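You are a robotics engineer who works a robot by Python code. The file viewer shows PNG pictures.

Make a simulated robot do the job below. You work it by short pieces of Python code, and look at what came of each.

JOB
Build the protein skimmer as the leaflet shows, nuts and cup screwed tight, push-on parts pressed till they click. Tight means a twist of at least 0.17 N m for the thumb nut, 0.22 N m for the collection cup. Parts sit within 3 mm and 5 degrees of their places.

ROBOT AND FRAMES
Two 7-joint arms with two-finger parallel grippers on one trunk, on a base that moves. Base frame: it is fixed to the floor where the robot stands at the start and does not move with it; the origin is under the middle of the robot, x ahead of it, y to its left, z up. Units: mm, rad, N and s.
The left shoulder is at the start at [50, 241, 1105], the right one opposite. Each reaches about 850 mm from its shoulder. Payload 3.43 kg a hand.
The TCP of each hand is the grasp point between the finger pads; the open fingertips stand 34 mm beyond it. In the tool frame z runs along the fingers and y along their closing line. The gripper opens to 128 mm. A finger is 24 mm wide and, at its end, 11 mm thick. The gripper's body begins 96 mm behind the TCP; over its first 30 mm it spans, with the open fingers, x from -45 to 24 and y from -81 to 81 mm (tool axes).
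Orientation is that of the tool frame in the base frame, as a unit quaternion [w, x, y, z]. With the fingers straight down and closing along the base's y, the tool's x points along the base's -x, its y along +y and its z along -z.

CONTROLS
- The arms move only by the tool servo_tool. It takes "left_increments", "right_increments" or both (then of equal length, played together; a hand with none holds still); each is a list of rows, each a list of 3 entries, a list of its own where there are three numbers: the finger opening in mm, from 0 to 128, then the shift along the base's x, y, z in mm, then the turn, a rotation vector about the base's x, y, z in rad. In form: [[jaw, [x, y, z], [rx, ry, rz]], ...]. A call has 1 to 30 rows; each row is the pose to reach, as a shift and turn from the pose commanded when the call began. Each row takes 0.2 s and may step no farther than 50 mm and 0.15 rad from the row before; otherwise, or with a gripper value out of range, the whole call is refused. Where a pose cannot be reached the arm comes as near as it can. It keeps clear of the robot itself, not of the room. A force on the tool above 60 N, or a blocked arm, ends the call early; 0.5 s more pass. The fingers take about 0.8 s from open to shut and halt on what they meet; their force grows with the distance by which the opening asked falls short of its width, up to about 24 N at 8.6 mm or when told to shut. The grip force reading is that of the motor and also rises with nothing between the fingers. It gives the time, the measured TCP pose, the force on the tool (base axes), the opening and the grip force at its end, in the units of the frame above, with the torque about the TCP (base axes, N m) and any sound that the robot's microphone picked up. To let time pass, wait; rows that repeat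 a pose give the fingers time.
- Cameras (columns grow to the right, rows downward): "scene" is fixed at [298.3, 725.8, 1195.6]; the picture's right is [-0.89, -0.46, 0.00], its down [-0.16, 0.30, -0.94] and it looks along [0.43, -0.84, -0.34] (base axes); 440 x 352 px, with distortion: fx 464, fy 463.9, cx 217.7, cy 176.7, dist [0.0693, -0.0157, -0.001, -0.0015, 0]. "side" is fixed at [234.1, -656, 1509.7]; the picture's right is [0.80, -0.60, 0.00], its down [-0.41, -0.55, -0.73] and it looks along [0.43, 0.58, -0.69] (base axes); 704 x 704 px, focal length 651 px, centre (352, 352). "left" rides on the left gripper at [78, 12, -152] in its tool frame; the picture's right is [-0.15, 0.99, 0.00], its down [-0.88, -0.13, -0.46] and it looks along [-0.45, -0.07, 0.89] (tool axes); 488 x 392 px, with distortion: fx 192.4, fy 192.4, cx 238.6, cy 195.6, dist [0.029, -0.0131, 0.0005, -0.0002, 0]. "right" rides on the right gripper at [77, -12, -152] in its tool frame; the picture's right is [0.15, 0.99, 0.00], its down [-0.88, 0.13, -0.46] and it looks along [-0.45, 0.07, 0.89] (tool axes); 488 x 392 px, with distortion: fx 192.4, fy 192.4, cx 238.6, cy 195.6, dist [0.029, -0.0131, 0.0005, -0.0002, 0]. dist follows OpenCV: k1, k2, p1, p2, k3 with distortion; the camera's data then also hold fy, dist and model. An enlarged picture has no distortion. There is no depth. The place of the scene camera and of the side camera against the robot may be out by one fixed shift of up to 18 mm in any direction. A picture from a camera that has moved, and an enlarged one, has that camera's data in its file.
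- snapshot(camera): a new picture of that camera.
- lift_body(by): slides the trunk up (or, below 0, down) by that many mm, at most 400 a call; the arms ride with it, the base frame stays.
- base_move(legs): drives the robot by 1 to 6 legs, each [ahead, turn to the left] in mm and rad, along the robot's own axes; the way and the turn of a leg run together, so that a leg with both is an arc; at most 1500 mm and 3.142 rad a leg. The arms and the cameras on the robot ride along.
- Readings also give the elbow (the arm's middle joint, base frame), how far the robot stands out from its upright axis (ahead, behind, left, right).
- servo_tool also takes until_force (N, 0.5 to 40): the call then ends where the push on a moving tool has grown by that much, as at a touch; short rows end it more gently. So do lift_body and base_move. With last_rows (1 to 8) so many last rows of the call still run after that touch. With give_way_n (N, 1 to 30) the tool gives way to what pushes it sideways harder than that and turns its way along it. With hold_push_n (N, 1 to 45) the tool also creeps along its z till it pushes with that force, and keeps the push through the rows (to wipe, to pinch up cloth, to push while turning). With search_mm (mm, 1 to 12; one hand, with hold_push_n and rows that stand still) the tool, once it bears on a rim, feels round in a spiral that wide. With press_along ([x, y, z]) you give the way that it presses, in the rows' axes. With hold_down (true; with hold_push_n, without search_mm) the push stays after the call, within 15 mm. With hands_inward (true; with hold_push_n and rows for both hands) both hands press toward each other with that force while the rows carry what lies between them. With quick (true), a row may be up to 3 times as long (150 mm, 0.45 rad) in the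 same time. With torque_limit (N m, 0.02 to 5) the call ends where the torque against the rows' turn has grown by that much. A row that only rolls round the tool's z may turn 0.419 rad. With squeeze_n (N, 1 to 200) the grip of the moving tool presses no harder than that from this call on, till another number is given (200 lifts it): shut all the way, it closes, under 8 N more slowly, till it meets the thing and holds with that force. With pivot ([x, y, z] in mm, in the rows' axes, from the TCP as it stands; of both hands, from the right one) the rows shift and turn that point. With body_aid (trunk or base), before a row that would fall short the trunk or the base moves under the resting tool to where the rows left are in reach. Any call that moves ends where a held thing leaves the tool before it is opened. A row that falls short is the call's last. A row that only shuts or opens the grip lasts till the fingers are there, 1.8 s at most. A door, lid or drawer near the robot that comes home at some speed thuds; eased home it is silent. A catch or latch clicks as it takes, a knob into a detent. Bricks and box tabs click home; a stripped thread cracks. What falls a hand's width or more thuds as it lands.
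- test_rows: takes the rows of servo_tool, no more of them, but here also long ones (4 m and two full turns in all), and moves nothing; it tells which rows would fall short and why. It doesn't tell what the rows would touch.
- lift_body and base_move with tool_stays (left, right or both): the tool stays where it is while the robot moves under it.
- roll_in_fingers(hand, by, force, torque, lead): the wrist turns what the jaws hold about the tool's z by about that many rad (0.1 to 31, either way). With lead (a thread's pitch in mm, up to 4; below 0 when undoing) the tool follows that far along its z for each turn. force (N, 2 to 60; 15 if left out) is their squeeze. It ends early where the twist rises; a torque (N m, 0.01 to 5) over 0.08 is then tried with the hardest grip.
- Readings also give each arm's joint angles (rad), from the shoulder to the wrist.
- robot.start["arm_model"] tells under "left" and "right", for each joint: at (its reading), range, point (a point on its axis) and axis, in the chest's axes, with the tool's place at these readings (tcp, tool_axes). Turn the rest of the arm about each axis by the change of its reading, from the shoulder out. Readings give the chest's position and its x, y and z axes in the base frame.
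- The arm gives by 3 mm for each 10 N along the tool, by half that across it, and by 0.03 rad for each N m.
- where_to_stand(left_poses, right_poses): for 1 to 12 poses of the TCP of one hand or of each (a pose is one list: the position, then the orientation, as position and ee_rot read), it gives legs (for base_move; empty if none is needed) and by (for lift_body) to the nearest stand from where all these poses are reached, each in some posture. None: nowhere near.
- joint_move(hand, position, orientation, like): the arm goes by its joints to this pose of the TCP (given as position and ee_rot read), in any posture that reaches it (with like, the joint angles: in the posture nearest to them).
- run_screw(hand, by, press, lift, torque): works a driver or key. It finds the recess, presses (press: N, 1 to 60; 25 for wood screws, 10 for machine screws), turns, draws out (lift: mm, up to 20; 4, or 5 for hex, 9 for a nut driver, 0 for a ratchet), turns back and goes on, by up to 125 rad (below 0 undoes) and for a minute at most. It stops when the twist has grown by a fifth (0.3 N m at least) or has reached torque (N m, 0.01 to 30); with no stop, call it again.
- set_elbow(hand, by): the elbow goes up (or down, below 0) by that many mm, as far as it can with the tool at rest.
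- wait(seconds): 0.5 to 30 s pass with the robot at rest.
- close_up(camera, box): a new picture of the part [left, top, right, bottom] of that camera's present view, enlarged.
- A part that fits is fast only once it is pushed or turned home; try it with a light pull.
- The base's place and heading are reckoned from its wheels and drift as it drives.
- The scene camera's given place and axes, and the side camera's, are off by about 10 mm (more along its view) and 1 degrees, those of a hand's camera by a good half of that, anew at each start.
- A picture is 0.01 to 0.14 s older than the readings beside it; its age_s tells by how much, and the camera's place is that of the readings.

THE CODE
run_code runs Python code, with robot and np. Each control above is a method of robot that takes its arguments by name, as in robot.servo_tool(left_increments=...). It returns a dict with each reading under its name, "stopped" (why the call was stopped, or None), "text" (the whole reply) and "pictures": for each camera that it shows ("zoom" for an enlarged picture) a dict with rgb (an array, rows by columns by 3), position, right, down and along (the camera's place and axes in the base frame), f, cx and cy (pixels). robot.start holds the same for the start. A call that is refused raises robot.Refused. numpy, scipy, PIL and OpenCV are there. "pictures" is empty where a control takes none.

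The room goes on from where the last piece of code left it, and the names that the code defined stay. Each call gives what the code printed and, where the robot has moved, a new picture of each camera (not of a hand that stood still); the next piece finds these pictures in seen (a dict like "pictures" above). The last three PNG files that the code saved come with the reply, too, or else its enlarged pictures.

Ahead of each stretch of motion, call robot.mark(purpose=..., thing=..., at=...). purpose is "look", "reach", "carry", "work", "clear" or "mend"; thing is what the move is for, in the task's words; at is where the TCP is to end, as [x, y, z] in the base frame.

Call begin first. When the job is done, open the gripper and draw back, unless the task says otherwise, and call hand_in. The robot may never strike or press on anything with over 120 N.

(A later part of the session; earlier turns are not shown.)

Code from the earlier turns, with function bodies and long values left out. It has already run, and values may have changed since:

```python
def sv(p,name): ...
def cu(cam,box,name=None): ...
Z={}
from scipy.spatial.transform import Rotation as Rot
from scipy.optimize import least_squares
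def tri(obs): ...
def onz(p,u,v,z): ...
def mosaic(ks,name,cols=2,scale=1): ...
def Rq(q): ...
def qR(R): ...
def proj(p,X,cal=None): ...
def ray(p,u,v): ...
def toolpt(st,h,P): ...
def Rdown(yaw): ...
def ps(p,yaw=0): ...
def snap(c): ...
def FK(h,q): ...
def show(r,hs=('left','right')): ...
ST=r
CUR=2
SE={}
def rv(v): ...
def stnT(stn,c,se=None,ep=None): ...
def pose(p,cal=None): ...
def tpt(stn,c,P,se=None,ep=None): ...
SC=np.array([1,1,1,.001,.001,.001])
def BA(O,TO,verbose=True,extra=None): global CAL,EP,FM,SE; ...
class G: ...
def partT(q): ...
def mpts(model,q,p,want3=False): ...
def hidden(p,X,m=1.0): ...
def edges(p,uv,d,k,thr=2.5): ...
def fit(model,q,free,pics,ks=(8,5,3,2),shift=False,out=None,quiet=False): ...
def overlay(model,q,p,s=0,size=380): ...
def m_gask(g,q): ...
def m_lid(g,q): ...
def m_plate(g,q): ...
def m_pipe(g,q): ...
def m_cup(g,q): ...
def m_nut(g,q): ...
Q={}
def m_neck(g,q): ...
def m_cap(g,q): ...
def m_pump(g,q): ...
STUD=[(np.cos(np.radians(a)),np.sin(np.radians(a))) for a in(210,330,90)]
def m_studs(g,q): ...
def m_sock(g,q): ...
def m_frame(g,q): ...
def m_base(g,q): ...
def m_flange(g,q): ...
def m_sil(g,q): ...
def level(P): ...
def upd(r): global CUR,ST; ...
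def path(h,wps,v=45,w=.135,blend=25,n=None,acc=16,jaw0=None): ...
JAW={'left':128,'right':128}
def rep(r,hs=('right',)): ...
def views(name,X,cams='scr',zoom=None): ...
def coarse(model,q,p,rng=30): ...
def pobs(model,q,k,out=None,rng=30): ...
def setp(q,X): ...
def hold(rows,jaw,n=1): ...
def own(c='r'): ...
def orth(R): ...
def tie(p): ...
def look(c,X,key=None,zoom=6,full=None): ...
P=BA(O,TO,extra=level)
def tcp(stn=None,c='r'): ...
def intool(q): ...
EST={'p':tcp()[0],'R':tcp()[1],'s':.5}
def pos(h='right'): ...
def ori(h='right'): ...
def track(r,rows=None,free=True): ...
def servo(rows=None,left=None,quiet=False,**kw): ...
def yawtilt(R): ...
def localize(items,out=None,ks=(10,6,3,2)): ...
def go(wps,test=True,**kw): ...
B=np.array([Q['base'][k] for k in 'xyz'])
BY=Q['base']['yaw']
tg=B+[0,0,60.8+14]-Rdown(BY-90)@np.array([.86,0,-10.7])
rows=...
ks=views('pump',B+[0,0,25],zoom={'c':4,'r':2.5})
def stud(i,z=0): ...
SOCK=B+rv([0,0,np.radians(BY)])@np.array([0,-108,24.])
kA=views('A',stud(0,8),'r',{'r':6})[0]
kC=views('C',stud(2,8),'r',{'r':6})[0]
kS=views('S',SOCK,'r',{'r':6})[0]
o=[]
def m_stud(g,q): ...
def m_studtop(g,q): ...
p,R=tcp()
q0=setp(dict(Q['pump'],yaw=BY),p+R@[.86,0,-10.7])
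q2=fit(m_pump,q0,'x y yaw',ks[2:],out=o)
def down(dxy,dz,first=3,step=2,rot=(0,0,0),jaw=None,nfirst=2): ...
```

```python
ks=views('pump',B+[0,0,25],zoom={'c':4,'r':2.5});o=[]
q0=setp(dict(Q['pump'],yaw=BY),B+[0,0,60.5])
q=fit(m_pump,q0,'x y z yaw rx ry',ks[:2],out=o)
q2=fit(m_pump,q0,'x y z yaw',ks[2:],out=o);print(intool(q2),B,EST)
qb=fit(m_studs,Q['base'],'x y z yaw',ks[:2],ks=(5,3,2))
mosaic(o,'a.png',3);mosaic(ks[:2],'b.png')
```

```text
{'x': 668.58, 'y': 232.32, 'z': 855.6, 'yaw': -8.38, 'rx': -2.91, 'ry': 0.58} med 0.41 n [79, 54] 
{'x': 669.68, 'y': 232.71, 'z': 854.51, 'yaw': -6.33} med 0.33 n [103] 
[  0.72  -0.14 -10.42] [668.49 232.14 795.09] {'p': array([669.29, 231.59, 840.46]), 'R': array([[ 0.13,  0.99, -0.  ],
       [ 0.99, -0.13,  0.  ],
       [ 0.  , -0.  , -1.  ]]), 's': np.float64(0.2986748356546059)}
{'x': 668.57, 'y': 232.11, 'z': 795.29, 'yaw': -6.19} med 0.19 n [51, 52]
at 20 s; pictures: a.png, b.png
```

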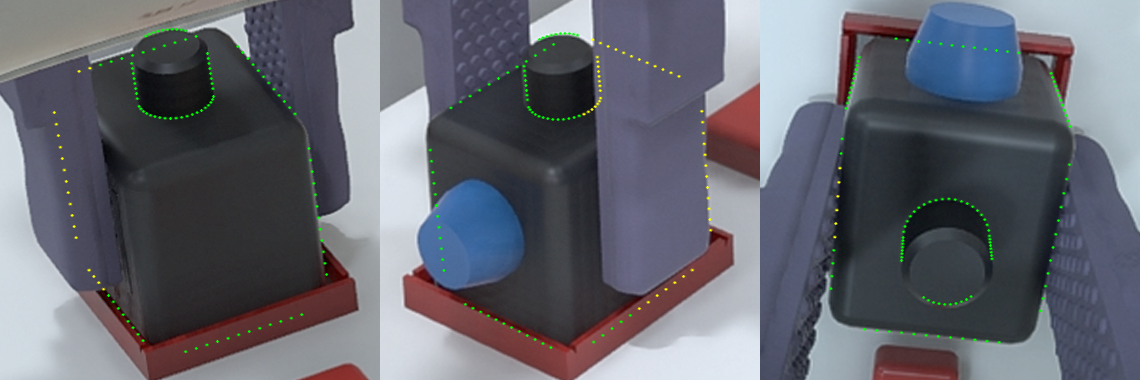

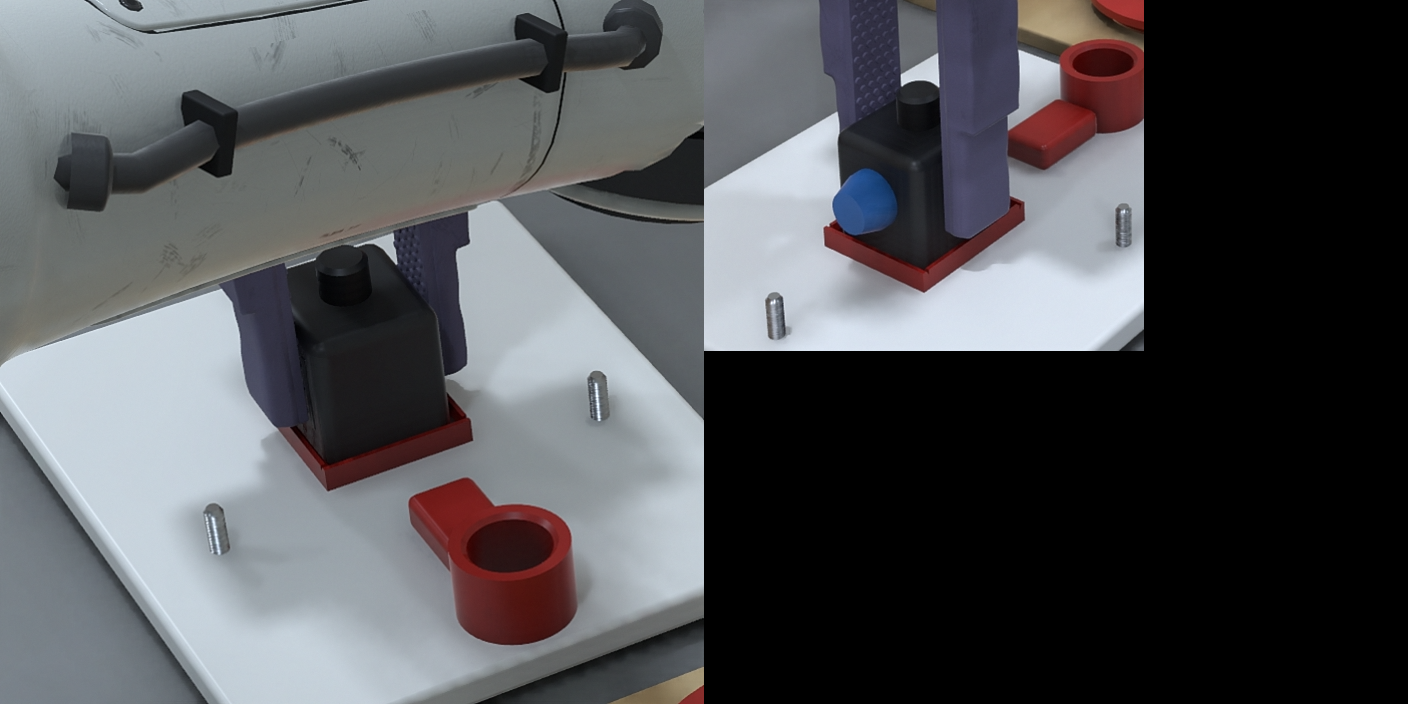

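```python
robot.mark(purpose='work',thing='pump',at=[669,231.5,843])
r=servo([[0,[0,-.2,-2],[0,0,0]],[0,[0,-.3,-4],[0,0,0]],[0,[0,-.3,-5.5],[0,0,0]]])
```

```text
t 20.2 stopped None
right [669.4, 232.0, 843.4] yaw -97.38 tilt [0.25 0.07] F [-2.3, -5.1, 17.3] T [-0.05, 0.0, -0.01] gap 41.7 23.9 q [1.274, 0.264, -1.471, 1.25, -1.85, 1.501, -0.016] elb [605.9, -62.4, 1106.5]
  >> right joints allow a turn about the tool's z of: [3.142, -2.967]
at 20 s; pictures: scene, side
```

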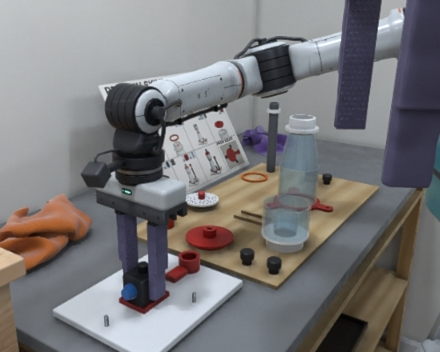

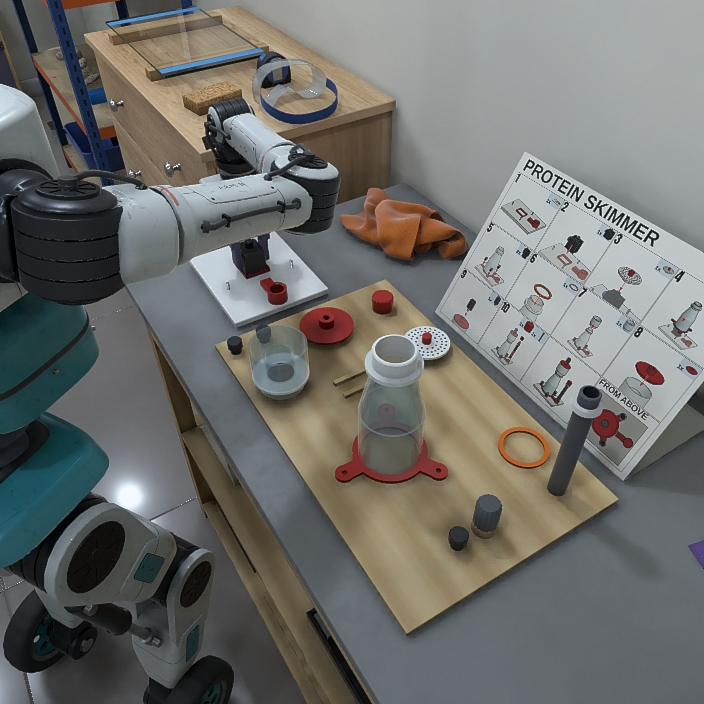

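```python
print('leaflet',tri([('s0',526,152),('c0',98,85)])[0],onz('s0',436,313,780),onz('s0',624,479,780),onz('c0',249,166,780))
def track(r,rows=None,free=True):
    p=np.array(r['right_position']);R=Rq(r['right_ee_rot']);F=np.linalg.norm(r['right_ft_force'])
    if free:
        d=np.array(rows[-1][1]) if rows else np.zeros(3);pp=EST['p']+d;Rp=(rv(rows[-1][2]) if rows else np.eye(3))@EST['R']
        s2=EST['s']**2+(.15+.002*np.linalg.norm(d))**2
        if F>3.5 and np.linalg.norm(d)<60: EST.update(p=pp,R=Rp,s=np.sqrt(s2));return
        if np.linalg.norm(pp-p)<4.5:
            k=s2/(s2+1);EST.update(p=pp+k*(p-pp),R=orth(Rp*(1-k)+R*k),s=np.sqrt(s2*(1-k)));return
    EST.update(p=p,R=R,s=1.5)
EST.update(p=np.array([669.3,231.3,835.5]),s=.7)
def chain(first,wps,**kw):
    """rows `first`, then a path that starts where they end"""
    sv_=dict(EST);j,d,w=first[-1];EST.update(p=EST['p']+d,R=rv(w)@EST['R'])
    rows=path('right',wps,jaw0=j,**kw);EST.update(sv_)
    rows=first+[[a,(np.array(b)+d).tolist(),Rot.from_matrix(rv(c)@rv(w)).as_rotvec().tolist()] for a,b,c in rows]
    t=robot.test_rows(right_increments=rows)['text']
    if t!='every row is in reach': raise Exception(t)
    return rows
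PL=P['f_plate']
rows=chain([[0,[0,0,8],[0,0,0]],[56,[0,0,8],[0,0,0]]],[([669,228,915],None,56),([770,-90,915],-90,40),([PL[0],PL[1],862],None,36)],blend=18)
print(len(rows))
robot.mark(purpose='clear',thing='pump',at=[669,231,844])
servo(rows[:2])
robot.mark(purpose='reach',thing='diffuser plate',at=[PL[0],PL[1],843])
r=servo(go([([669,228,925],None,56),([PL[0]-3,PL[1]+10,915],-90,40),([PL[0],PL[1],862],None,36)],blend=18))
```

```text
leaflet [1011.73  -79.69 1044.8 ] [864.76 -63.81 780.  ] [ 830.35 -480.31  780.  ] [ 820.78 -475.64  780.  ]
16
t 20.9 stopped None
right [668.4, 231.5, 842.2] yaw -97.29 tilt [ 0.08 -0.09] F [0.5, 0.2, 0.0] T [-0.01, 0.0, 0.0] gap 55.5 0.1 q [1.272, 0.267, -1.473, 1.257, -1.852, 1.499, -0.012] elb [606.7, -62.1, 1106.2]
  >> right joints allow a turn about the tool's z of: [3.142, -2.967]
t 24.1 stopped None
right [779.9, -129.4, 860.7] yaw -90.00 tilt [-0.41  0.08] F [-0.5, 0.0, -0.6] T [0.0, 0.02, 0.0] gap 37.5 0.1 q [1.19, 1.162, -1.356, 1.497, -1.703, 1.428, -0.796] elb [554.5, -321.3, 1142.6]
  >> right joints allow a turn about the tool's z of: [3.665, -2.094]
at 24 s; pictures: scene, right, side
```

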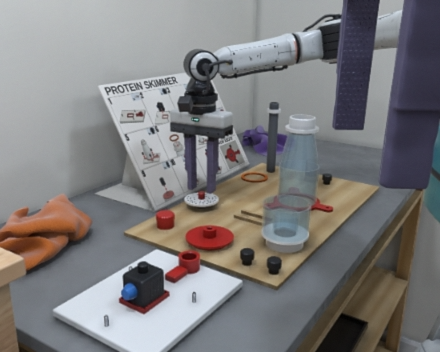

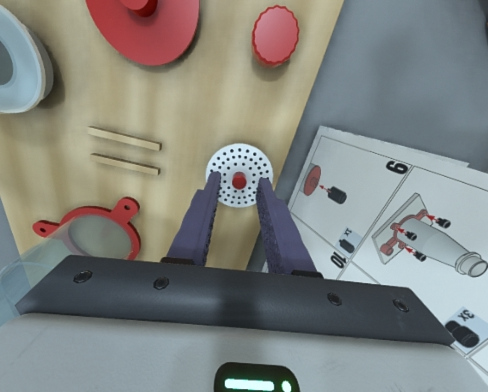

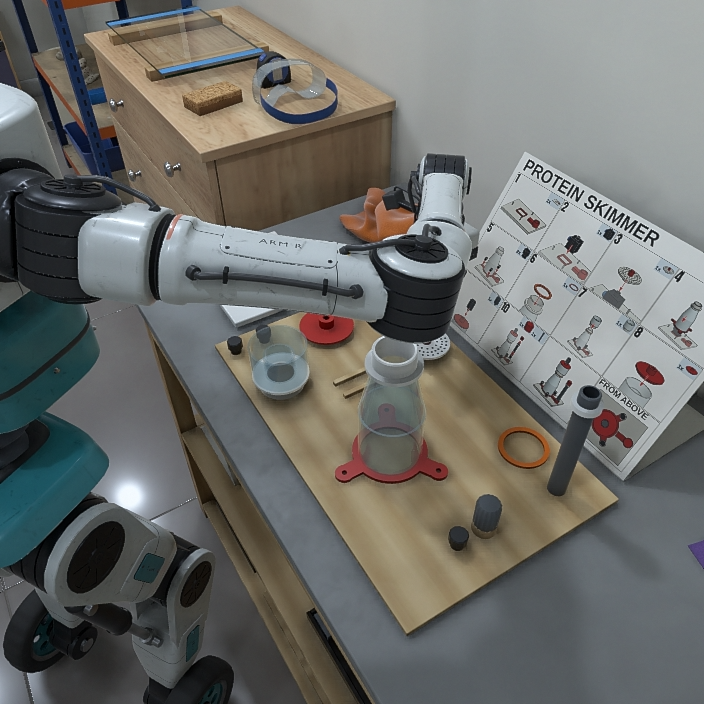

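```python
# refresh shapes with the better calibration
Q['gask']=fit(m_gask,Q['gask'],'x y z ro ri h',['s1_gask','c1_gask'],ks=(4,3,2))
Q['neck']=fit(m_neck,Q['neck'],'x y z ro ri h rf hf',['s1_bodyt','c2_bodyt'],ks=(4,3,2))
Q['lid']=fit(m_lid,Q['lid'],'x y z rk hk R t',['s1_lid','c1_lid'],ks=(4,3,2))
Q['plate']=fit(m_plate,Q['plate'],'x y z rk hk R t',['s1_plate','c1_plate'],ks=(4,3,2))
Q['cap']=fit(m_cap,Q['cap'],'x y z r rt h',['s1_cap','c1_cap'],ks=(4,3,2))
Q['cup']=fit(m_cup,Q['cup'],'x y z R Ri h rc H',['s1_cup','c2_cup'],ks=(4,3,2))
Q['flange']=fit(m_flange,Q['flange'],'x y z yaw Rs rh re R',['s_body','c2_bodyb'],ks=(4,3,2))
def xyz(q): return np.array([q['x'],q['y'],q['z']])
o=[]
it=[(m_plate,Q['plate'],views('plate',xyz(Q['plate'])-[0,0,15],'r',{'r':4})[0]),(m_lid,Q['lid'],views('lid',xyz(Q['lid']),'r',{'r':3})[0]),(m_flange,Q['flange'],views('fl',xyz(Q['flange']),'r',{'r':3})[0]),(m_cap,Q['cap'],views('cap',xyz(Q['cap']),'r',{'r':4})[0])]
localize(it,o)
q=fit(m_plate,Q['plate'],'x y',[it[0][2]]);print(intool(q))
k=views('pump',B+[0,0,35],'c')
qp=fit(m_pump,setp(dict(Q['pump'],yaw=BY),B+[0,0,60.6]),'x y yaw',k,out=o)
mosaic(o,'a.png',3)
cu('right',[290,130,488,290],'b.png')
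```

```text
{'x': 754.84, 'y': -364.24, 'z': 793.03, 'ro': 35.45, 'ri': 28.51, 'h': 4.36} med 0.07 n [118, 118] 
{'x': 601.05, 'y': -254.85, 'z': 988.82, 'ro': 27.97, 'ri': 23.88, 'h': 22.01, 'rf': 35.97, 'hf': 6.05} med 0.14 n [106, 107] 
{'x': 681.85, 'y': 10.56, 'z': 815.7, 'rk': 12.87, 'hk': 15.91, 'R': 45.89, 't': 4.01} med 0.12 n [95, 95] 
{'x': 780.78, 'y': -129.65, 'z': 822.16, 'rk': 7.88, 'hk': 14.96, 'R': 37.93, 't': 4.14} med 0.14 n [84, 99] 
{'x': 792.04, 'y': -3.33, 'z': 816.24, 'r': 17.79, 'rt': 18.72, 'h': 27.68} med 0.29 n [66, 66] 
{'x': 553.59, 'y': -48.89, 'z': 871.0, 'R': 43.92, 'Ri': 40.87, 'h': 59.12, 'rc': 34.97, 'H': 82.09} med 0.11 n [135, 130] 
{'x': 600.78, 'y': -254.85, 'z': 794.82, 'yaw': -35.97, 'Rs': 73.98, 'rh': 3.72, 're': 12.98, 'R': 52.96} med 0.09 n [110, 109] 
localized [ 780.81 -130.15  862.  ] (-89.95, array([-0.43,  0.09])) was [ 780.33 -129.52  861.3 ] med 0.20 [82, 51, 80, 50]
{'x': 780.76, 'y': -129.61} med 0.15 n [81] 
[ 0.48  0.24 39.84]
{'x': 668.75, 'y': 232.23, 'yaw': -1.99} med 0.40 n [83]
at 24 s; pictures: a.png, b.png
```

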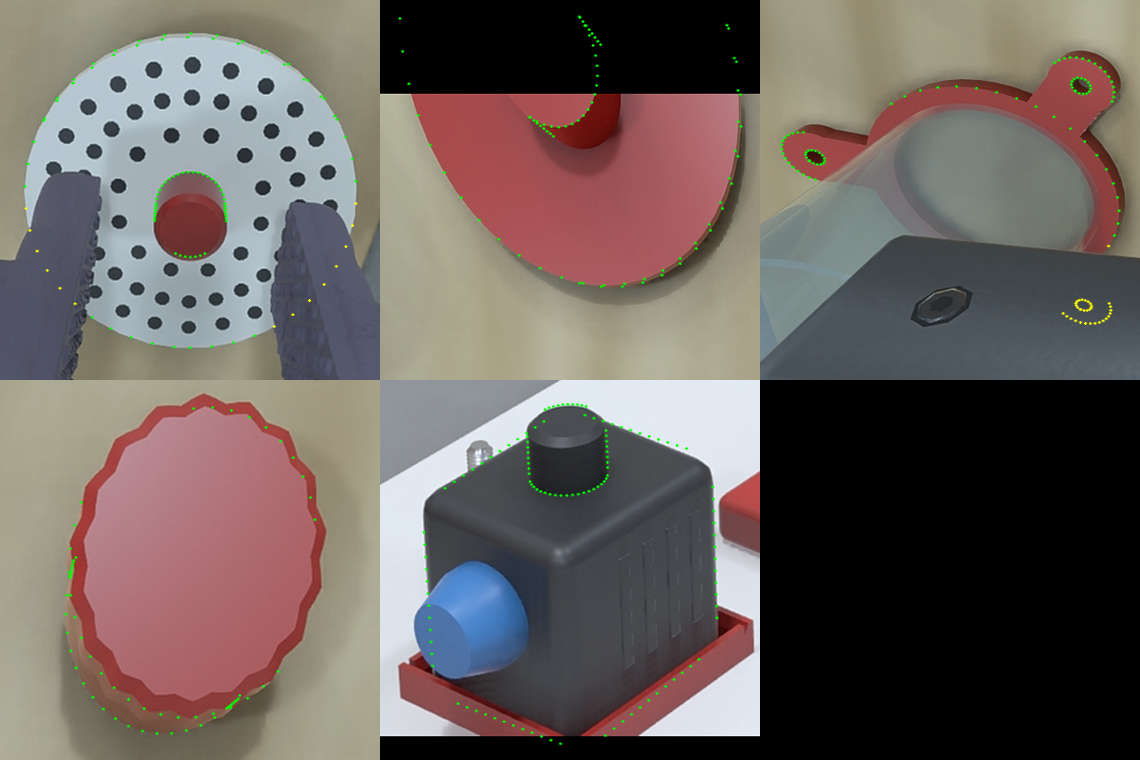

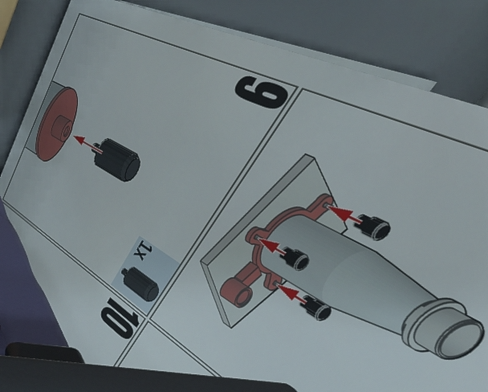

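```python
robot.mark(purpose='reach',thing='diffuser plate',at=[780.8,-129.6,843.2])
r=servo(hold(path('right',[([780.77,-129.62,843.2],-90,32)]),0,1))
print(r['right_finger_gap'])
if 13<r['right_finger_gap']<18:
    k=views('plate',xyz(Q['plate'])-[0,0,15],'r',{'r':4});q=fit(m_plate,Q['plate'],'x y z',k);off=intool(q);print(off)
    tg=np.array([668.7,232.2,855.7+33.6+5])-Rdown(-90)@off
    robot.mark(purpose='carry',thing='diffuser plate',at=(tg-[0,0,17]).tolist())
    r=servo(go([([779,-125,915],None,0),([tg[0]+3,tg[1]-10,955],None,0),(tg,-90,0)],blend=18))
```

```text
t 25.3 stopped None
right [780.8, -128.5, 841.8] yaw -90.16 tilt [ 0.24 -0.24] F [-0.5, -0.7, -0.1] T [0.0, 0.0, 0.0] gap 14.4 23.8 q [1.157, 1.15, -1.368, 1.487, -1.728, 1.379, -0.789] elb [556.6, -321.9, 1138.2]
  >> right joints allow a turn about the tool's z of: [3.665, -2.094]
14.4
{'x': 781.36, 'y': -129.09, 'z': 822.34} med 0.21 n [61] 
[-0.32 -0.08 20.16]
t 28.6 stopped None
right [667.3, 232.9, 912.9] yaw -90.16 tilt [ 0.24 -0.24] F [0.1, -0.4, -0.6] T [0.01, 0.04, 0.01] gap 14.4 24.0 q [1.381, 0.281, -1.424, 1.321, -1.777, 1.618, -0.103] elb [613.7, -63.2, 1139.1]
  >> right joints allow a turn about the tool's z of: [3.142, -2.793]
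at 29 s; pictures: scene, right, side, 168_zoom.png
```

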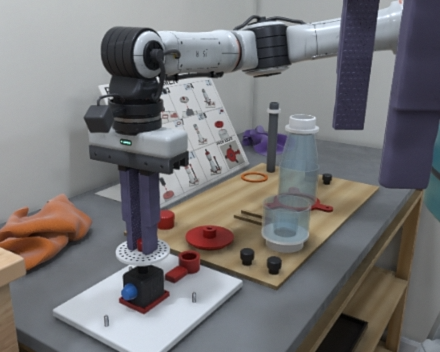

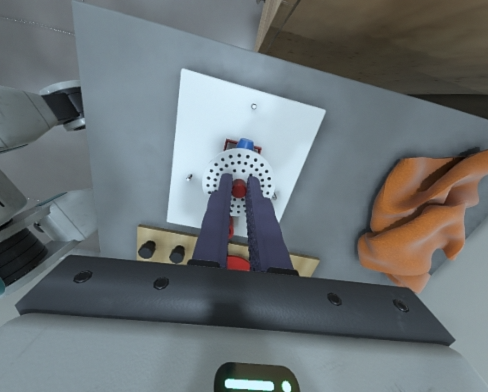

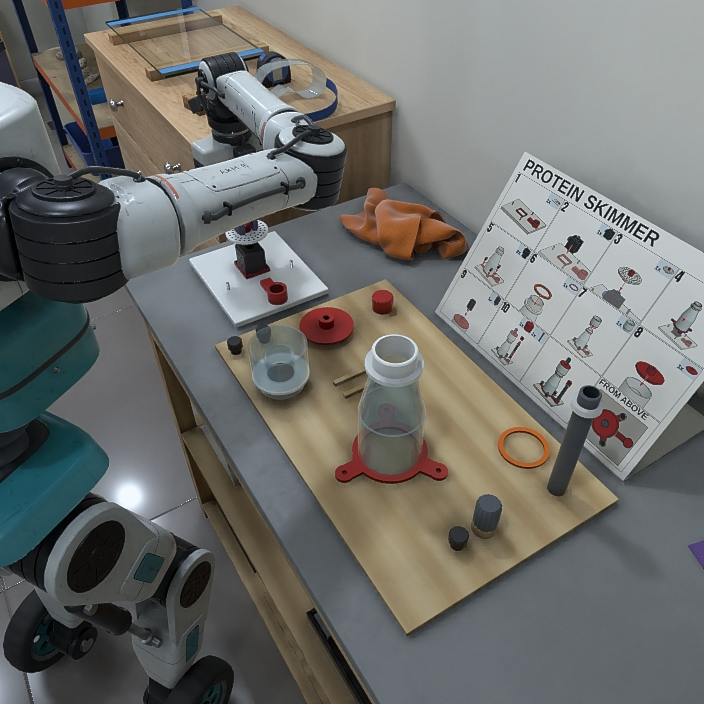

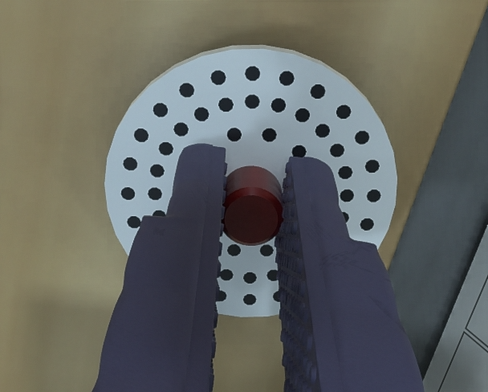

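```python
def m_stud(g,q):
    d=g.cam;steep=np.hypot(d[0],d[1])<.15*d[2]
    g.circ(1.8,15.6,n=12)
    if not steep: g.sil(2.93,1,13,n=8)
def m_frameT(g,q):
    a,b,h=q['a'],q['b'],q['hf'];g.seg([-a,b,0],[a,b,0])
def m_pumpU(g,q):
    a,b,h,rr=q['a'],q['b'],q['h'],q['rr'];hs=q['hs']
    g.sil(q['rs'],-2,-hs);g.circ(q['rs'],-hs,'front')
    for s1 in(-1,1):
        for s2 in(-1,1):
            A=np.array([s1*(a-rr),s2*(b-rr),-hs-rr]);v=g.cam-A;v[2]=0;n=np.cross(v/np.linalg.norm(v),[0,0,1])
            for m in(n,-n):
                if m[0]*s1>0 and m[1]*s2>0: g.seg(A+rr*m,A+rr*m-[0,0,30])
Q['pump']=fit(m_pump,Q['pump'],'x y z yaw a b h hs rs rr',['s1_pump','c1_pump','r3_pump'],ks=(4,3,2),shift=True)
def baseitems(which='ABC'):
    return [(m_stud,setp({},stud(i)),views('st'+n,stud(i,8),'r',{'r':6})[0]) for i,n in enumerate('ABC') if n in which]
o=[];localize(baseitems(),o,ks=(6,4,3,2))
p,R=tcp();q0=setp(Q['plate'],p+R@off)
ks=views('plate',xyz(q0)-[0,0,30],zoom={'c':5,'r':4})
q=fit(m_plate,q0,'x y z rx ry',ks[:2],out=o)
q2=fit(m_plate,q0,'x y z rx ry',ks[2:],out=o);print(intool(q2))
qp=fit(m_pumpU,setp(dict(Q['pump'],yaw=BY),B+[0,0,60.6]),'x y z yaw',ks[:2],ks=(5,3,2),out=o)
mosaic(o,'a.png',4)
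```

```text
{'x': 490.69, 'y': -436.78, 'z': 849.25, 'yaw': -2.1, 'a': 20.8, 'b': 23.77, 'h': 47.51, 'hs': 12.66, 'rs': 7.95, 'rr': 4.72} med 0.21 n [118, 112, 101] [[-8.4, -8.4], [-0.4, 1.3], [-0.5, -6.1]]
localized [667.73 232.3  912.15] (-89.94, array([ 0.18, -0.19])) was [668.06 232.7  913.71] med 0.51 [28, 10, 12]
{'x': 667.7, 'y': 231.91, 'z': 892.64, 'rx': 0.13, 'ry': -0.26} med 0.20 n [65, 62] 
{'x': 667.67, 'y': 231.88, 'z': 891.62, 'rx': -0.19, 'ry': -0.11} med 0.17 n [52] 
[-0.36 -0.13 20.53]
{'x': 668.77, 'y': 232.33, 'z': 855.46, 'yaw': -7.09} med 0.27 n [53, 55]
at 29 s; pictures: a.png
```

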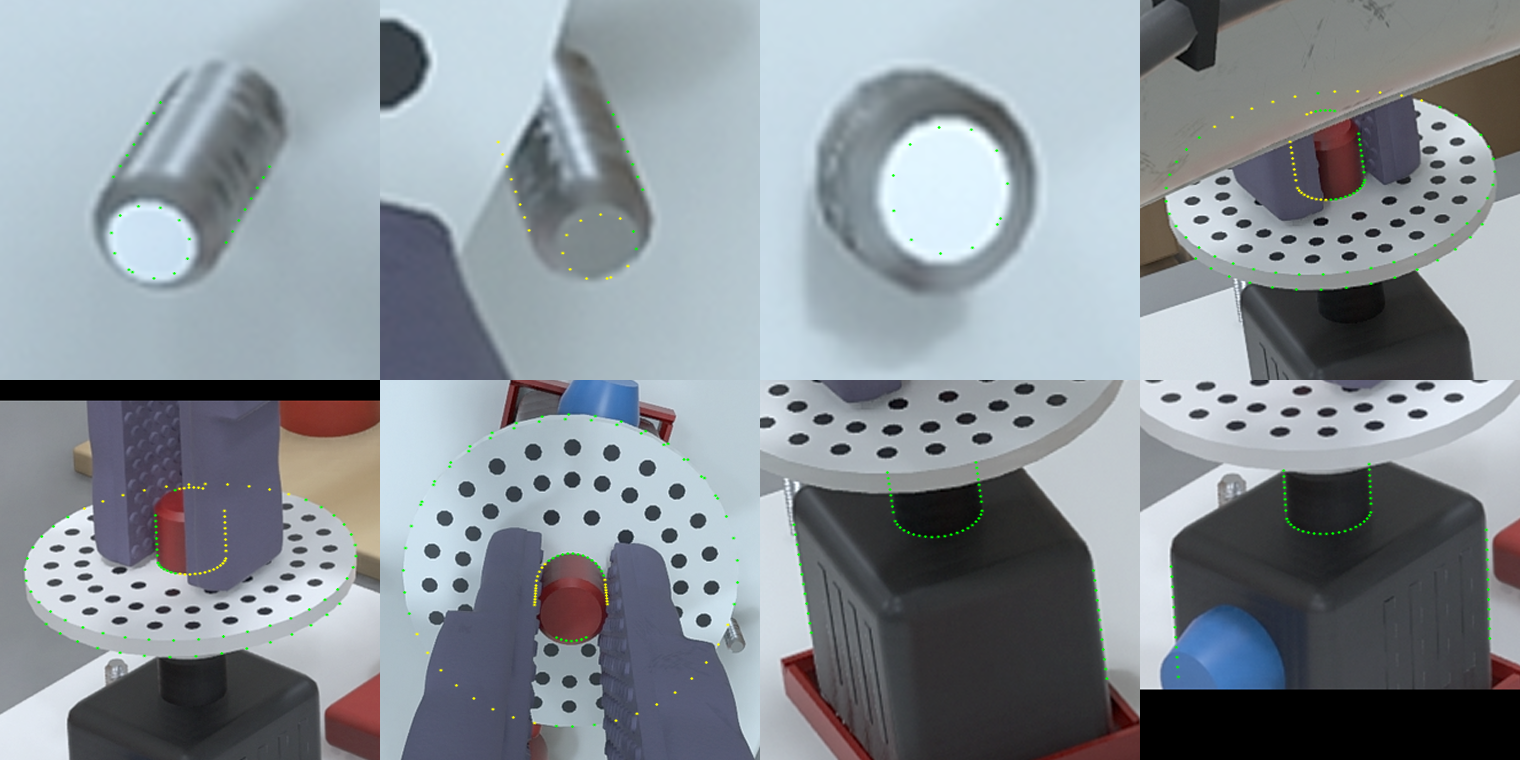

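```python
EST['p'][2]=912.9
robot.mark(purpose='work',thing='diffuser plate',at=[668.7,232.7,896.5])
r=servo(down((1.0,.4),24,first=2),until_force=22)
k=views('plate',B+[0,0,60],'sc',zoom={'c':5});o=[]
q=fit(m_plate,setp(Q['plate'],[668.7,232.3,r['right_position'][2]-20.3]),'x y z rx ry',k,out=o);mosaic(o,'a.png')
```

```text
t 31.4 stopped None
right [669.7, 234.3, 896.6] yaw -90.00 tilt [ 0.16 -0.32] F [-2.7, -3.9, 14.0] T [-0.15, 0.14, 0.0] gap 14.4 24.1 q [1.356, 0.271, -1.438, 1.29, -1.792, 1.59, -0.12] elb [614.1, -59.3, 1131.1]
  >> right joints allow a turn about the tool's z of: [3.142, -2.793]
  >> heard: snap
{'x': 669.25, 'y': 232.65, 'z': 876.43, 'rx': -0.03, 'ry': 0.04} med 0.16 n [72, 61]
at 31 s; pictures: scene, right, side, a.png
```

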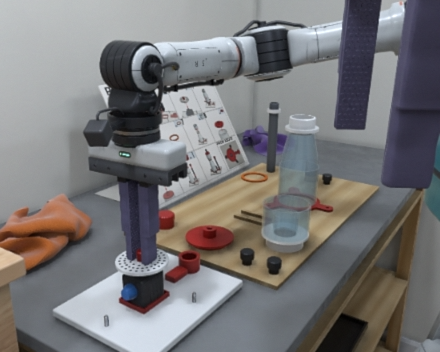

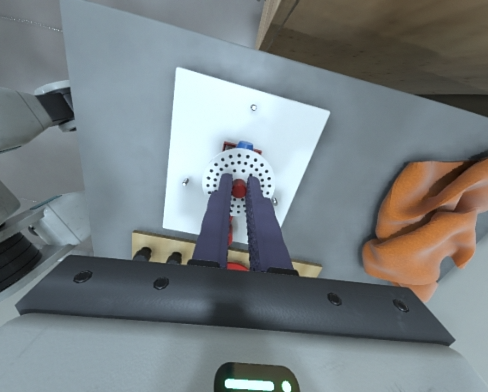

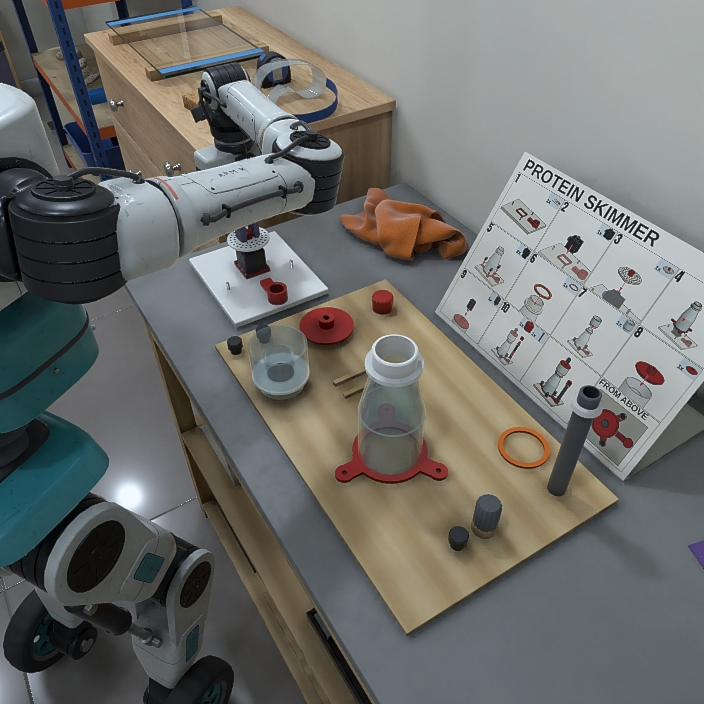

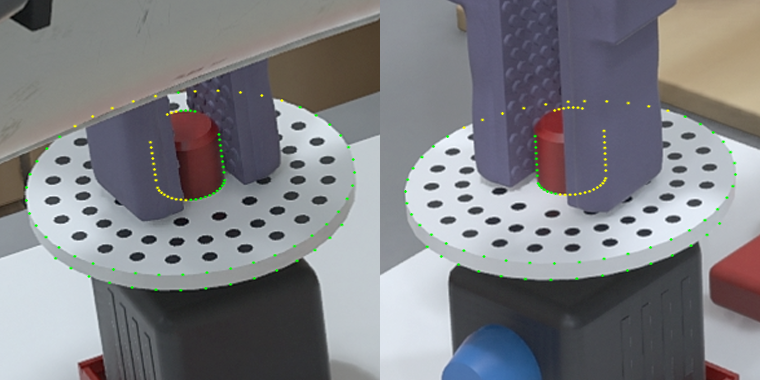

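```python
N=xyz(Q['neck'])
robot.mark(purpose='clear',thing='diffuser plate',at=[669,233,896.5])
servo([[0,[0,0,7.5],[0,0,0]],[36,[0,0,7.5],[0,0,0]]])
robot.mark(purpose='reach',thing='body',at=[N[0],N[1],1003])
r=servo(go([([668,225,960],None,45),([630,-60,1060],-108,76),([N[0],N[1]+8,1065],-115,76),([N[0],N[1],1028],None,76)],blend=18))
o=[]
k=views('neck',N-[0,0,10],zoom={'r':3})
q=fit(m_neck,Q['neck'],'x y z',k[2:],out=o);print(intool(q),tcp()[0],EST['p'])
k=views('plate',B+[0,0,50],'sc',zoom={'c':5})
q=fit(m_plate,setp(Q['plate'],[669,232.5,876.4]),'x y z rx ry',k,out=o)
qp=fit(m_pumpU,setp(dict(Q['pump'],yaw=BY),B+[0,0,60.6]),'x y yaw',k,ks=(5,3,2),out=o)
mosaic(o,'a.png',3)
```

```text
t 32.3 stopped None
right [670.6, 233.1, 896.5] yaw -90.08 tilt [ 0.16 -0.32] F [-0.2, 0.0, -0.4] T [-0.02, 0.01, -0.03] gap 35.9 0.0 q [1.358, 0.274, -1.438, 1.293, -1.791, 1.59, -0.12] elb [613.7, -60.7, 1132.3]
  >> right joints allow a turn about the tool's z of: [3.142, -2.793]
t 36.0 stopped None
right [600.2, -253.7, 1028.4] yaw -115.16 tilt [ 0.22 -0.13] F [0.2, 0.6, 0.0] T [-0.02, 0.01, 0.02] gap 74.7 0.2 q [1.506, 1.915, -1.267, 2.19, -1.412, 1.754, -0.396] elb [368.0, -437.5, 1206.1]
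  >> right joints allow a turn about the tool's z of: [3.316, -2.618]
{'x': 601.27, 'y': -254.36, 'z': 989.1} med 0.07 n [102] 
[-0.65  0.76 39.87] [ 600.74 -253.4  1028.96] [ 600.54 -254.16 1028.24]
{'x': 669.18, 'y': 232.56, 'z': 876.47, 'rx': -0.01, 'ry': 0.03} med 0.14 n [102, 102] 
{'x': 669.14, 'y': 232.68, 'yaw': -6.13} med 0.15 n [27, 41]
at 36 s; pictures: scene, right, side, a.png
```

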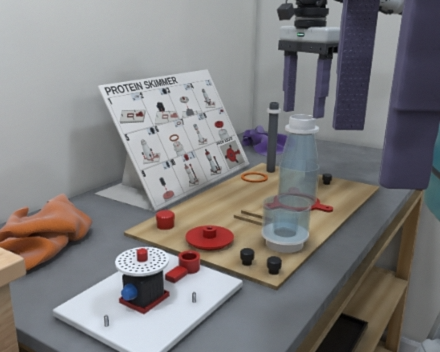

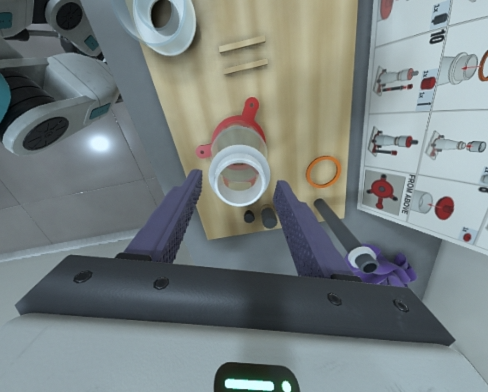

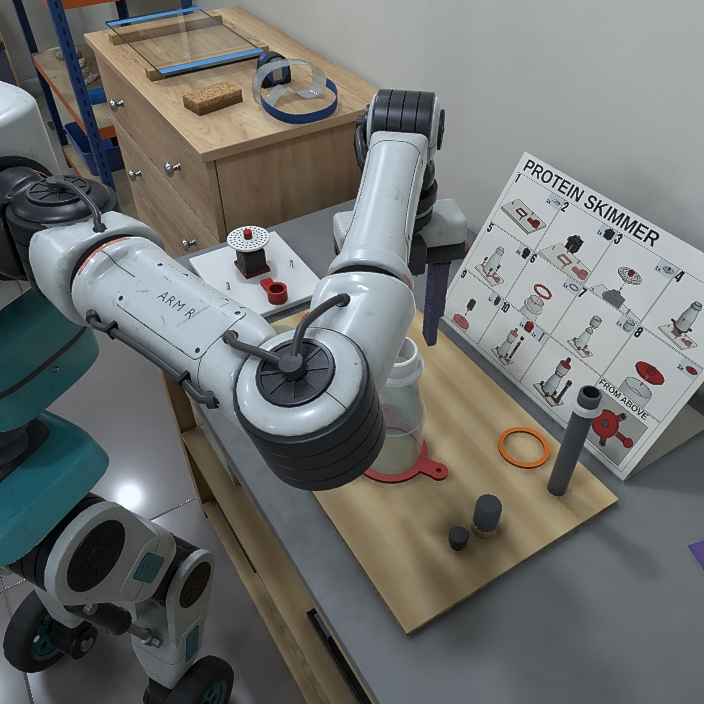

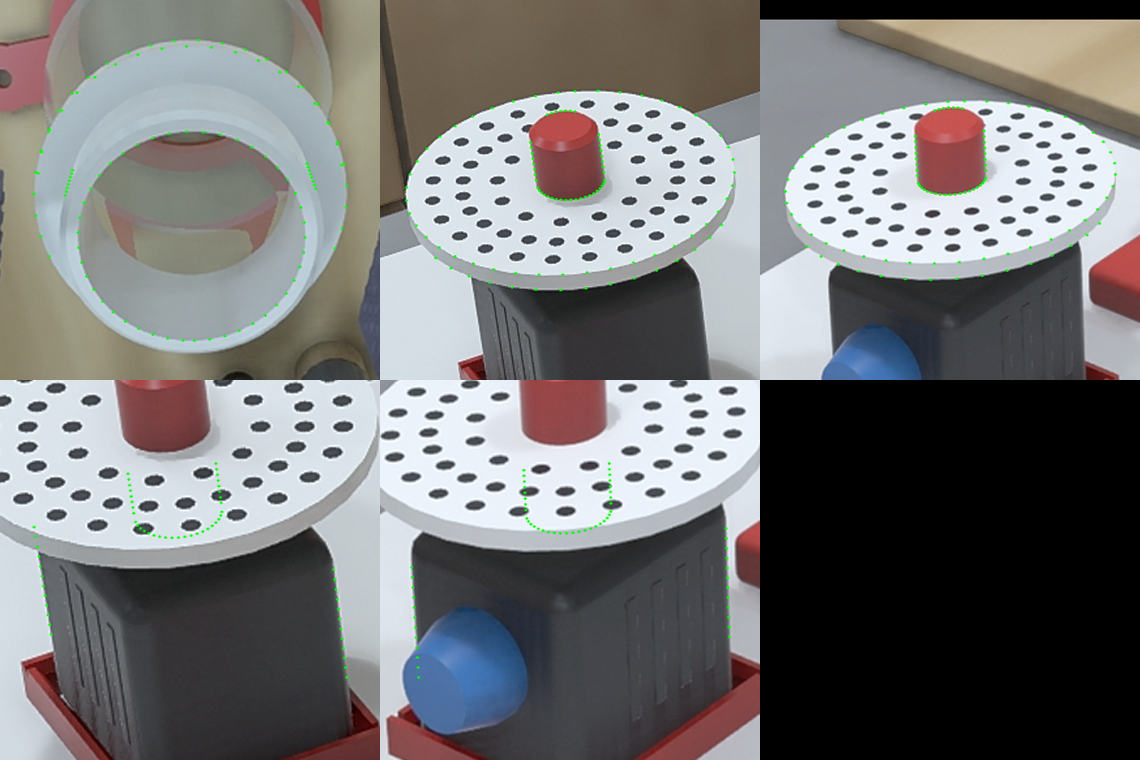

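```python
def anchor(q,offv):
    """the tool's place, from a part of known place seen at offv in the tool frame"""
    EST.update(p=xyz(q)-EST['R']@np.array(offv),s=.25)
anchor(Q['neck'],[-.65,.76,39.87])
look('r',[738,-438,965],'rp_pipet');look('r',[619,-420,830],'rp_sil');look('r',xyz(Q['gask']),'rp_gask')
robot.mark(purpose='reach',thing='body',at=[N[0],N[1],1003])
r=servo(hold(path('right',[([N[0],N[1],1003.2],-115,72)]),0,1))
assert 53<r['right_finger_gap']<58
k=views('neck',N-[0,0,10],'r',zoom={'r':2.5});q=fit(m_neck,Q['neck'],'x y z',k);off=intool(q);print(off)
YB=-115+29.79
tg=np.array([668.6,232.2,870+200.2])-Rdown(YB)@off
robot.mark(purpose='carry',thing='body',at=[tg[0],tg[1],1009.7])
r=servo(go([([N[0]+2,N[1]+2,1060],None,0),([640,-190,1118],None,0),([tg[0],tg[1]-30,1122],YB,0),([tg[0],tg[1],1112],YB,0),(tg,None,0)],blend=10,v=40,acc=12))
```

```text
t 38.1 stopped None
right [602.6, -253.6, 1001.3] yaw -115.01 tilt [-0.12  0.19] F [0.7, -0.1, 0.1] T [0.0, 0.0, 0.02] gap 55.8 23.9 q [1.464, 1.929, -1.335, 2.194, -1.456, 1.66, -0.415] elb [363.3, -438.6, 1207.7]
  >> right joints allow a turn about the tool's z of: [3.316, -2.443]
{'x': 602.9, 'y': -252.59, 'z': 996.0} med 0.41 n [74] 
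[1.48 0.04 5.6 ]
Traceback (most recent call last):
  File "code38", line 14, in <module>
    r=servo(go([([N[0]+2,N[1]+2,1060],None,0),([640,-190,1118],None,0),([tg[0],tg[1]-30,1122],YB,0),([tg[0],tg[1],1112],YB,0),(tg,None,0)],blend=10,v=40,acc=12))
            ~~^^^^^^^^^^^^^^^^^^^^^^^^^^^^^^^^^^^^^^^^^^^^^^^^^^^^^^^^^^^^^^^^^^^^^^^^^^^^^^^^^^^^^^^^^^^^^^^^^^^^^^^^^^^^^^^^^^^^^^^^^^^^^^^^^^^^^^^^^^^^^^^^^^
  File "code27", line 41, in go
    if t!='every row is in reach': raise Exception(t)
                                   ^^^^^^^^^^^^^^^^^^
Exception: right hand would fall short: row 14, 15, 16, 17, 18, 19 (row 14: joint 1, 2 at its end (1 is at the shoulder); short by 26.0 mm and 0.035 rad; another posture of the arm reaches the last pose; with body_aid the robot looks for a place from which the rows are in reach)
at 38 s; pictures: scene, right, side, 199_zoom.png, 201_zoom.png, 204_zoom.png
```

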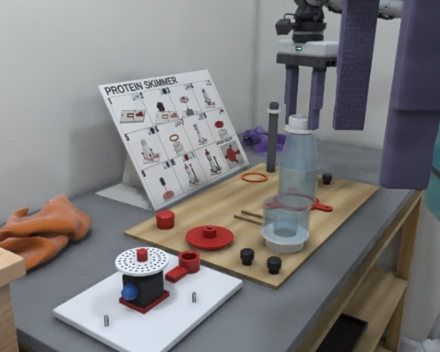

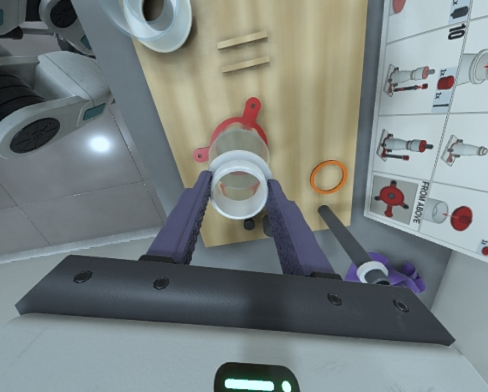

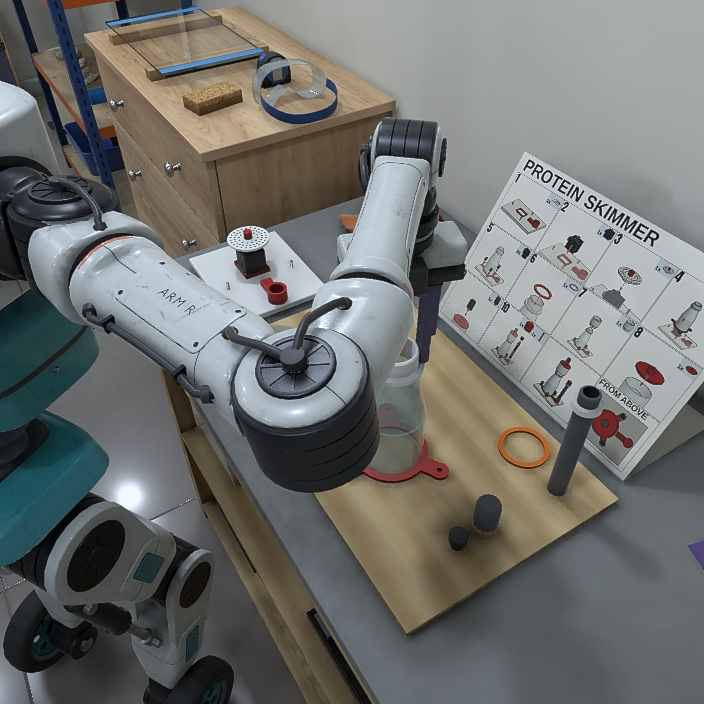

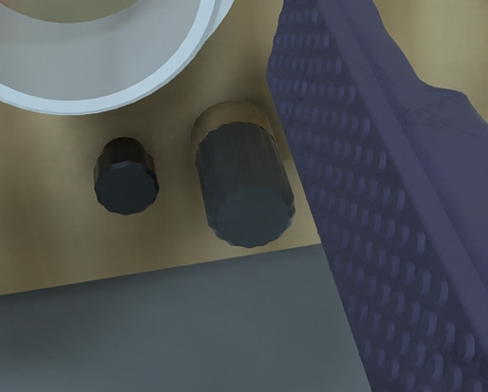

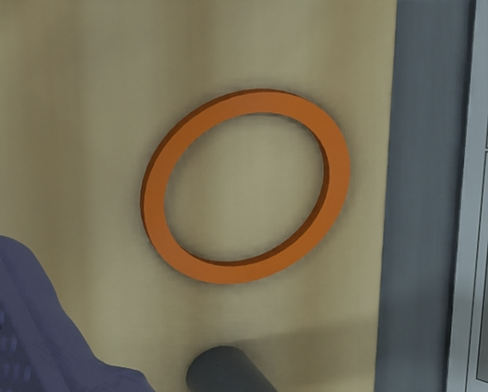

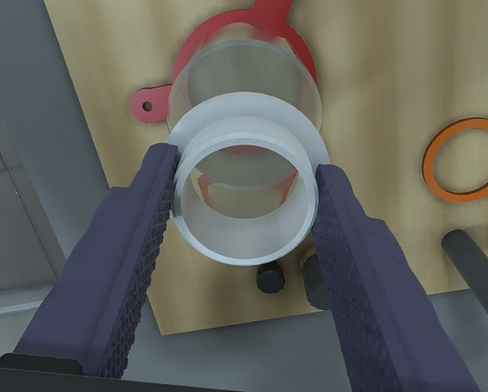

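```python
def fitc(model,q,free,pics,out=None,rng=25,**kw):
    """fit after a coarse search in each picture"""
    X=xyz(q);ob=[(k,)+tuple(proj(k,X)+coarse(model,q,k,rng)) for k in pics]
    X=tri(ob)[0] if len({k[0] for k in pics})>1 else onz(*ob[0],X[2])
    return fit(model,setp(q,X),free,pics,out=out,**dict(dict(ks=(5,3,2,2)),**kw))
o=[];q=fitc(m_neck,Q['neck'],'x y z',k,out=o);off=intool(q);print(off)
kk=views('neck',N-[0,0,10],'c');q=fitc(m_neck,Q['neck'],'x y',kk,out=o);mosaic(o,'a.png')
tg=np.array([668.6,232.2,870+200.2])-Rdown(YB)@off;print(tg)
rows=go([([N[0]+2,N[1]+2,1045],None,0),([700,-165,1052],-105,0),([722,-40,1075],-95,0),([695,110,1116],YB,0),([tg[0],tg[1],1116],YB,0),(tg,None,0)],blend=12,v=40,acc=12)
print(np.array([pos()+a[1] for a in rows]).round())
```

```text
{'x': 601.8, 'y': -254.11, 'z': 988.49} med 0.07 n [91] 
[-0.38 -0.28 13.11]
{'x': 602.07, 'y': -254.69} med 0.12 n [71] 
[ 668.85  232.6  1083.31]
[[ 602. -254. 1015.]
 [ 604. -252. 1036.]
 [ 624. -234. 1046.]
 [ 653. -208. 1049.]
 [ 682. -181. 1051.]
 [ 702. -151. 1055.]
 [ 709. -113. 1062.]
 [ 716.  -75. 1069.]
 [ 720.  -38. 1076.]
 [ 715.   -0. 1086.]
 [ 708.   37. 1096.]
 [ 701.   74. 1106.]
 [ 695.  111. 1115.]
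 [ 687.  149. 1116.]
 [ 678.  188. 1116.]
 [ 672.  220. 1115.]
 [ 669.  232. 1103.]
 [ 669.  233. 1089.]
 [ 669.  233. 1083.]]
at 38 s; pictures: scene, side, a.png
```

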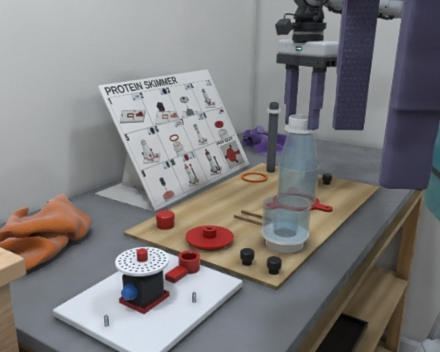

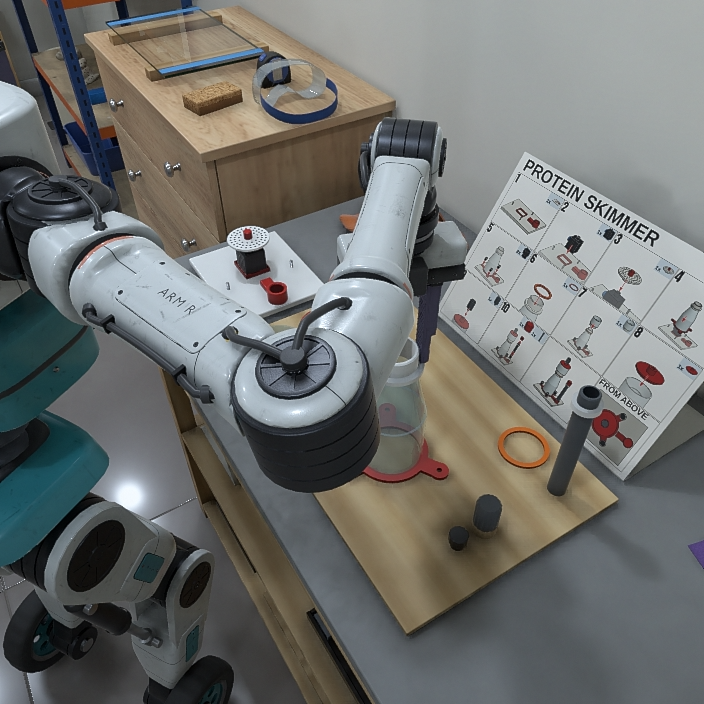

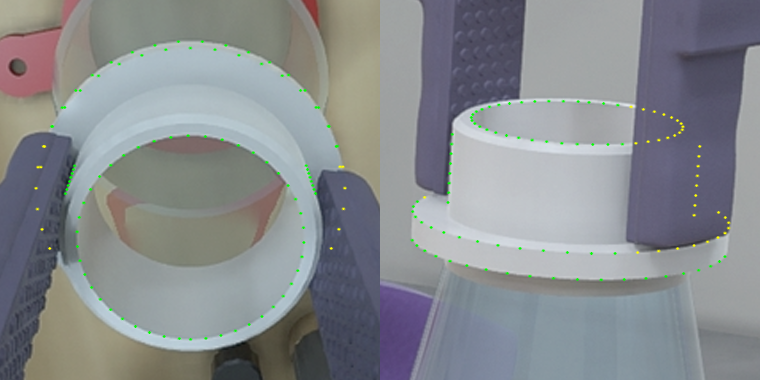

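```python
robot.mark(purpose='carry',thing='body',at=[tg[0],tg[1],1008.5])
r=servo(rows)
def m_body(g,q):  # origin: top of the red flange
    m_flange(g,q)
    for s in STUD:
        c=np.array(s)*q['Rs'];g.circ(q['re'],-6,[(-50,50)],c=c,n=8) if np.dot(s,g.cam[:2])>-.3*np.linalg.norm(g.cam[:2]) else None
    n=Q['neck'];H=194.;g.circ(n['ri'],H);g.circ(n['rf'],H-n['h'],[(-110,110)]);g.circ(n['rf'],H-n['h']-n['hf'],'front')
def measure_body(yaw):
    global o
    o=[];p,R=tcp();nk=p+R@off
    kn=views('neck',nk-[0,0,10],'cr',zoom={'r':2.5,'c':5});kf=views('fl',nk-[0,0,194],'scr',zoom={'c':3.5,'r':3.5})
    qn=fitc(m_neck,setp(Q['neck'],nk),'x y z',kn[1:],out=o);print(intool(qn))
    qf=fitc(m_flange,setp(dict(Q['flange'],yaw=yaw),nk-[0,0,194]),'x y z yaw',kf[:2])
    q=fit(m_body,qf,'x y z yaw rx ry',kf[:2]+kn[:1],out=o,ks=(8,5,3,2))
    q2=fit(m_body,q,'x y z yaw rx ry',kf[2:]+kn[1:],out=o,ks=(6,4,3,2))
    mosaic(o,'a.png',3);mosaic(kf,'b.png',3);return q,q2
q,q2=measure_body(BY)
```

```text
t 42.3 stopped None
right [669.5, 231.5, 1082.9] yaw -85.13 tilt [-0.08  0.08] F [1.7, 0.6, -2.4] T [0.02, 0.0, 0.02] gap 55.8 23.9 q [1.829, 0.265, -1.576, 1.237, -1.351, 1.71, -0.22] elb [610.7, -59.4, 1270.3]
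  >> right joints allow a turn about the tool's z of: [3.316, -2.793]
{'x': 670.03, 'y': 231.66, 'z': 1069.1} med 0.09 n [91] 
[-0.41 -0.29 13.18]
{'x': 669.35, 'y': 230.91, 'z': 875.11, 'yaw': -6.1} med 0.18 n [110, 110] 
{'x': 669.34, 'y': 230.9, 'z': 875.12, 'yaw': -6.11, 'rx': -0.03, 'ry': 0.08} med 0.13 n [125, 125, 68] 
{'x': 670.13, 'y': 231.7, 'z': 874.86, 'yaw': -6.08, 'rx': 0.04, 'ry': -0.01} med 0.15 n [152, 138]
at 42 s; pictures: scene, right, side, a.png
```

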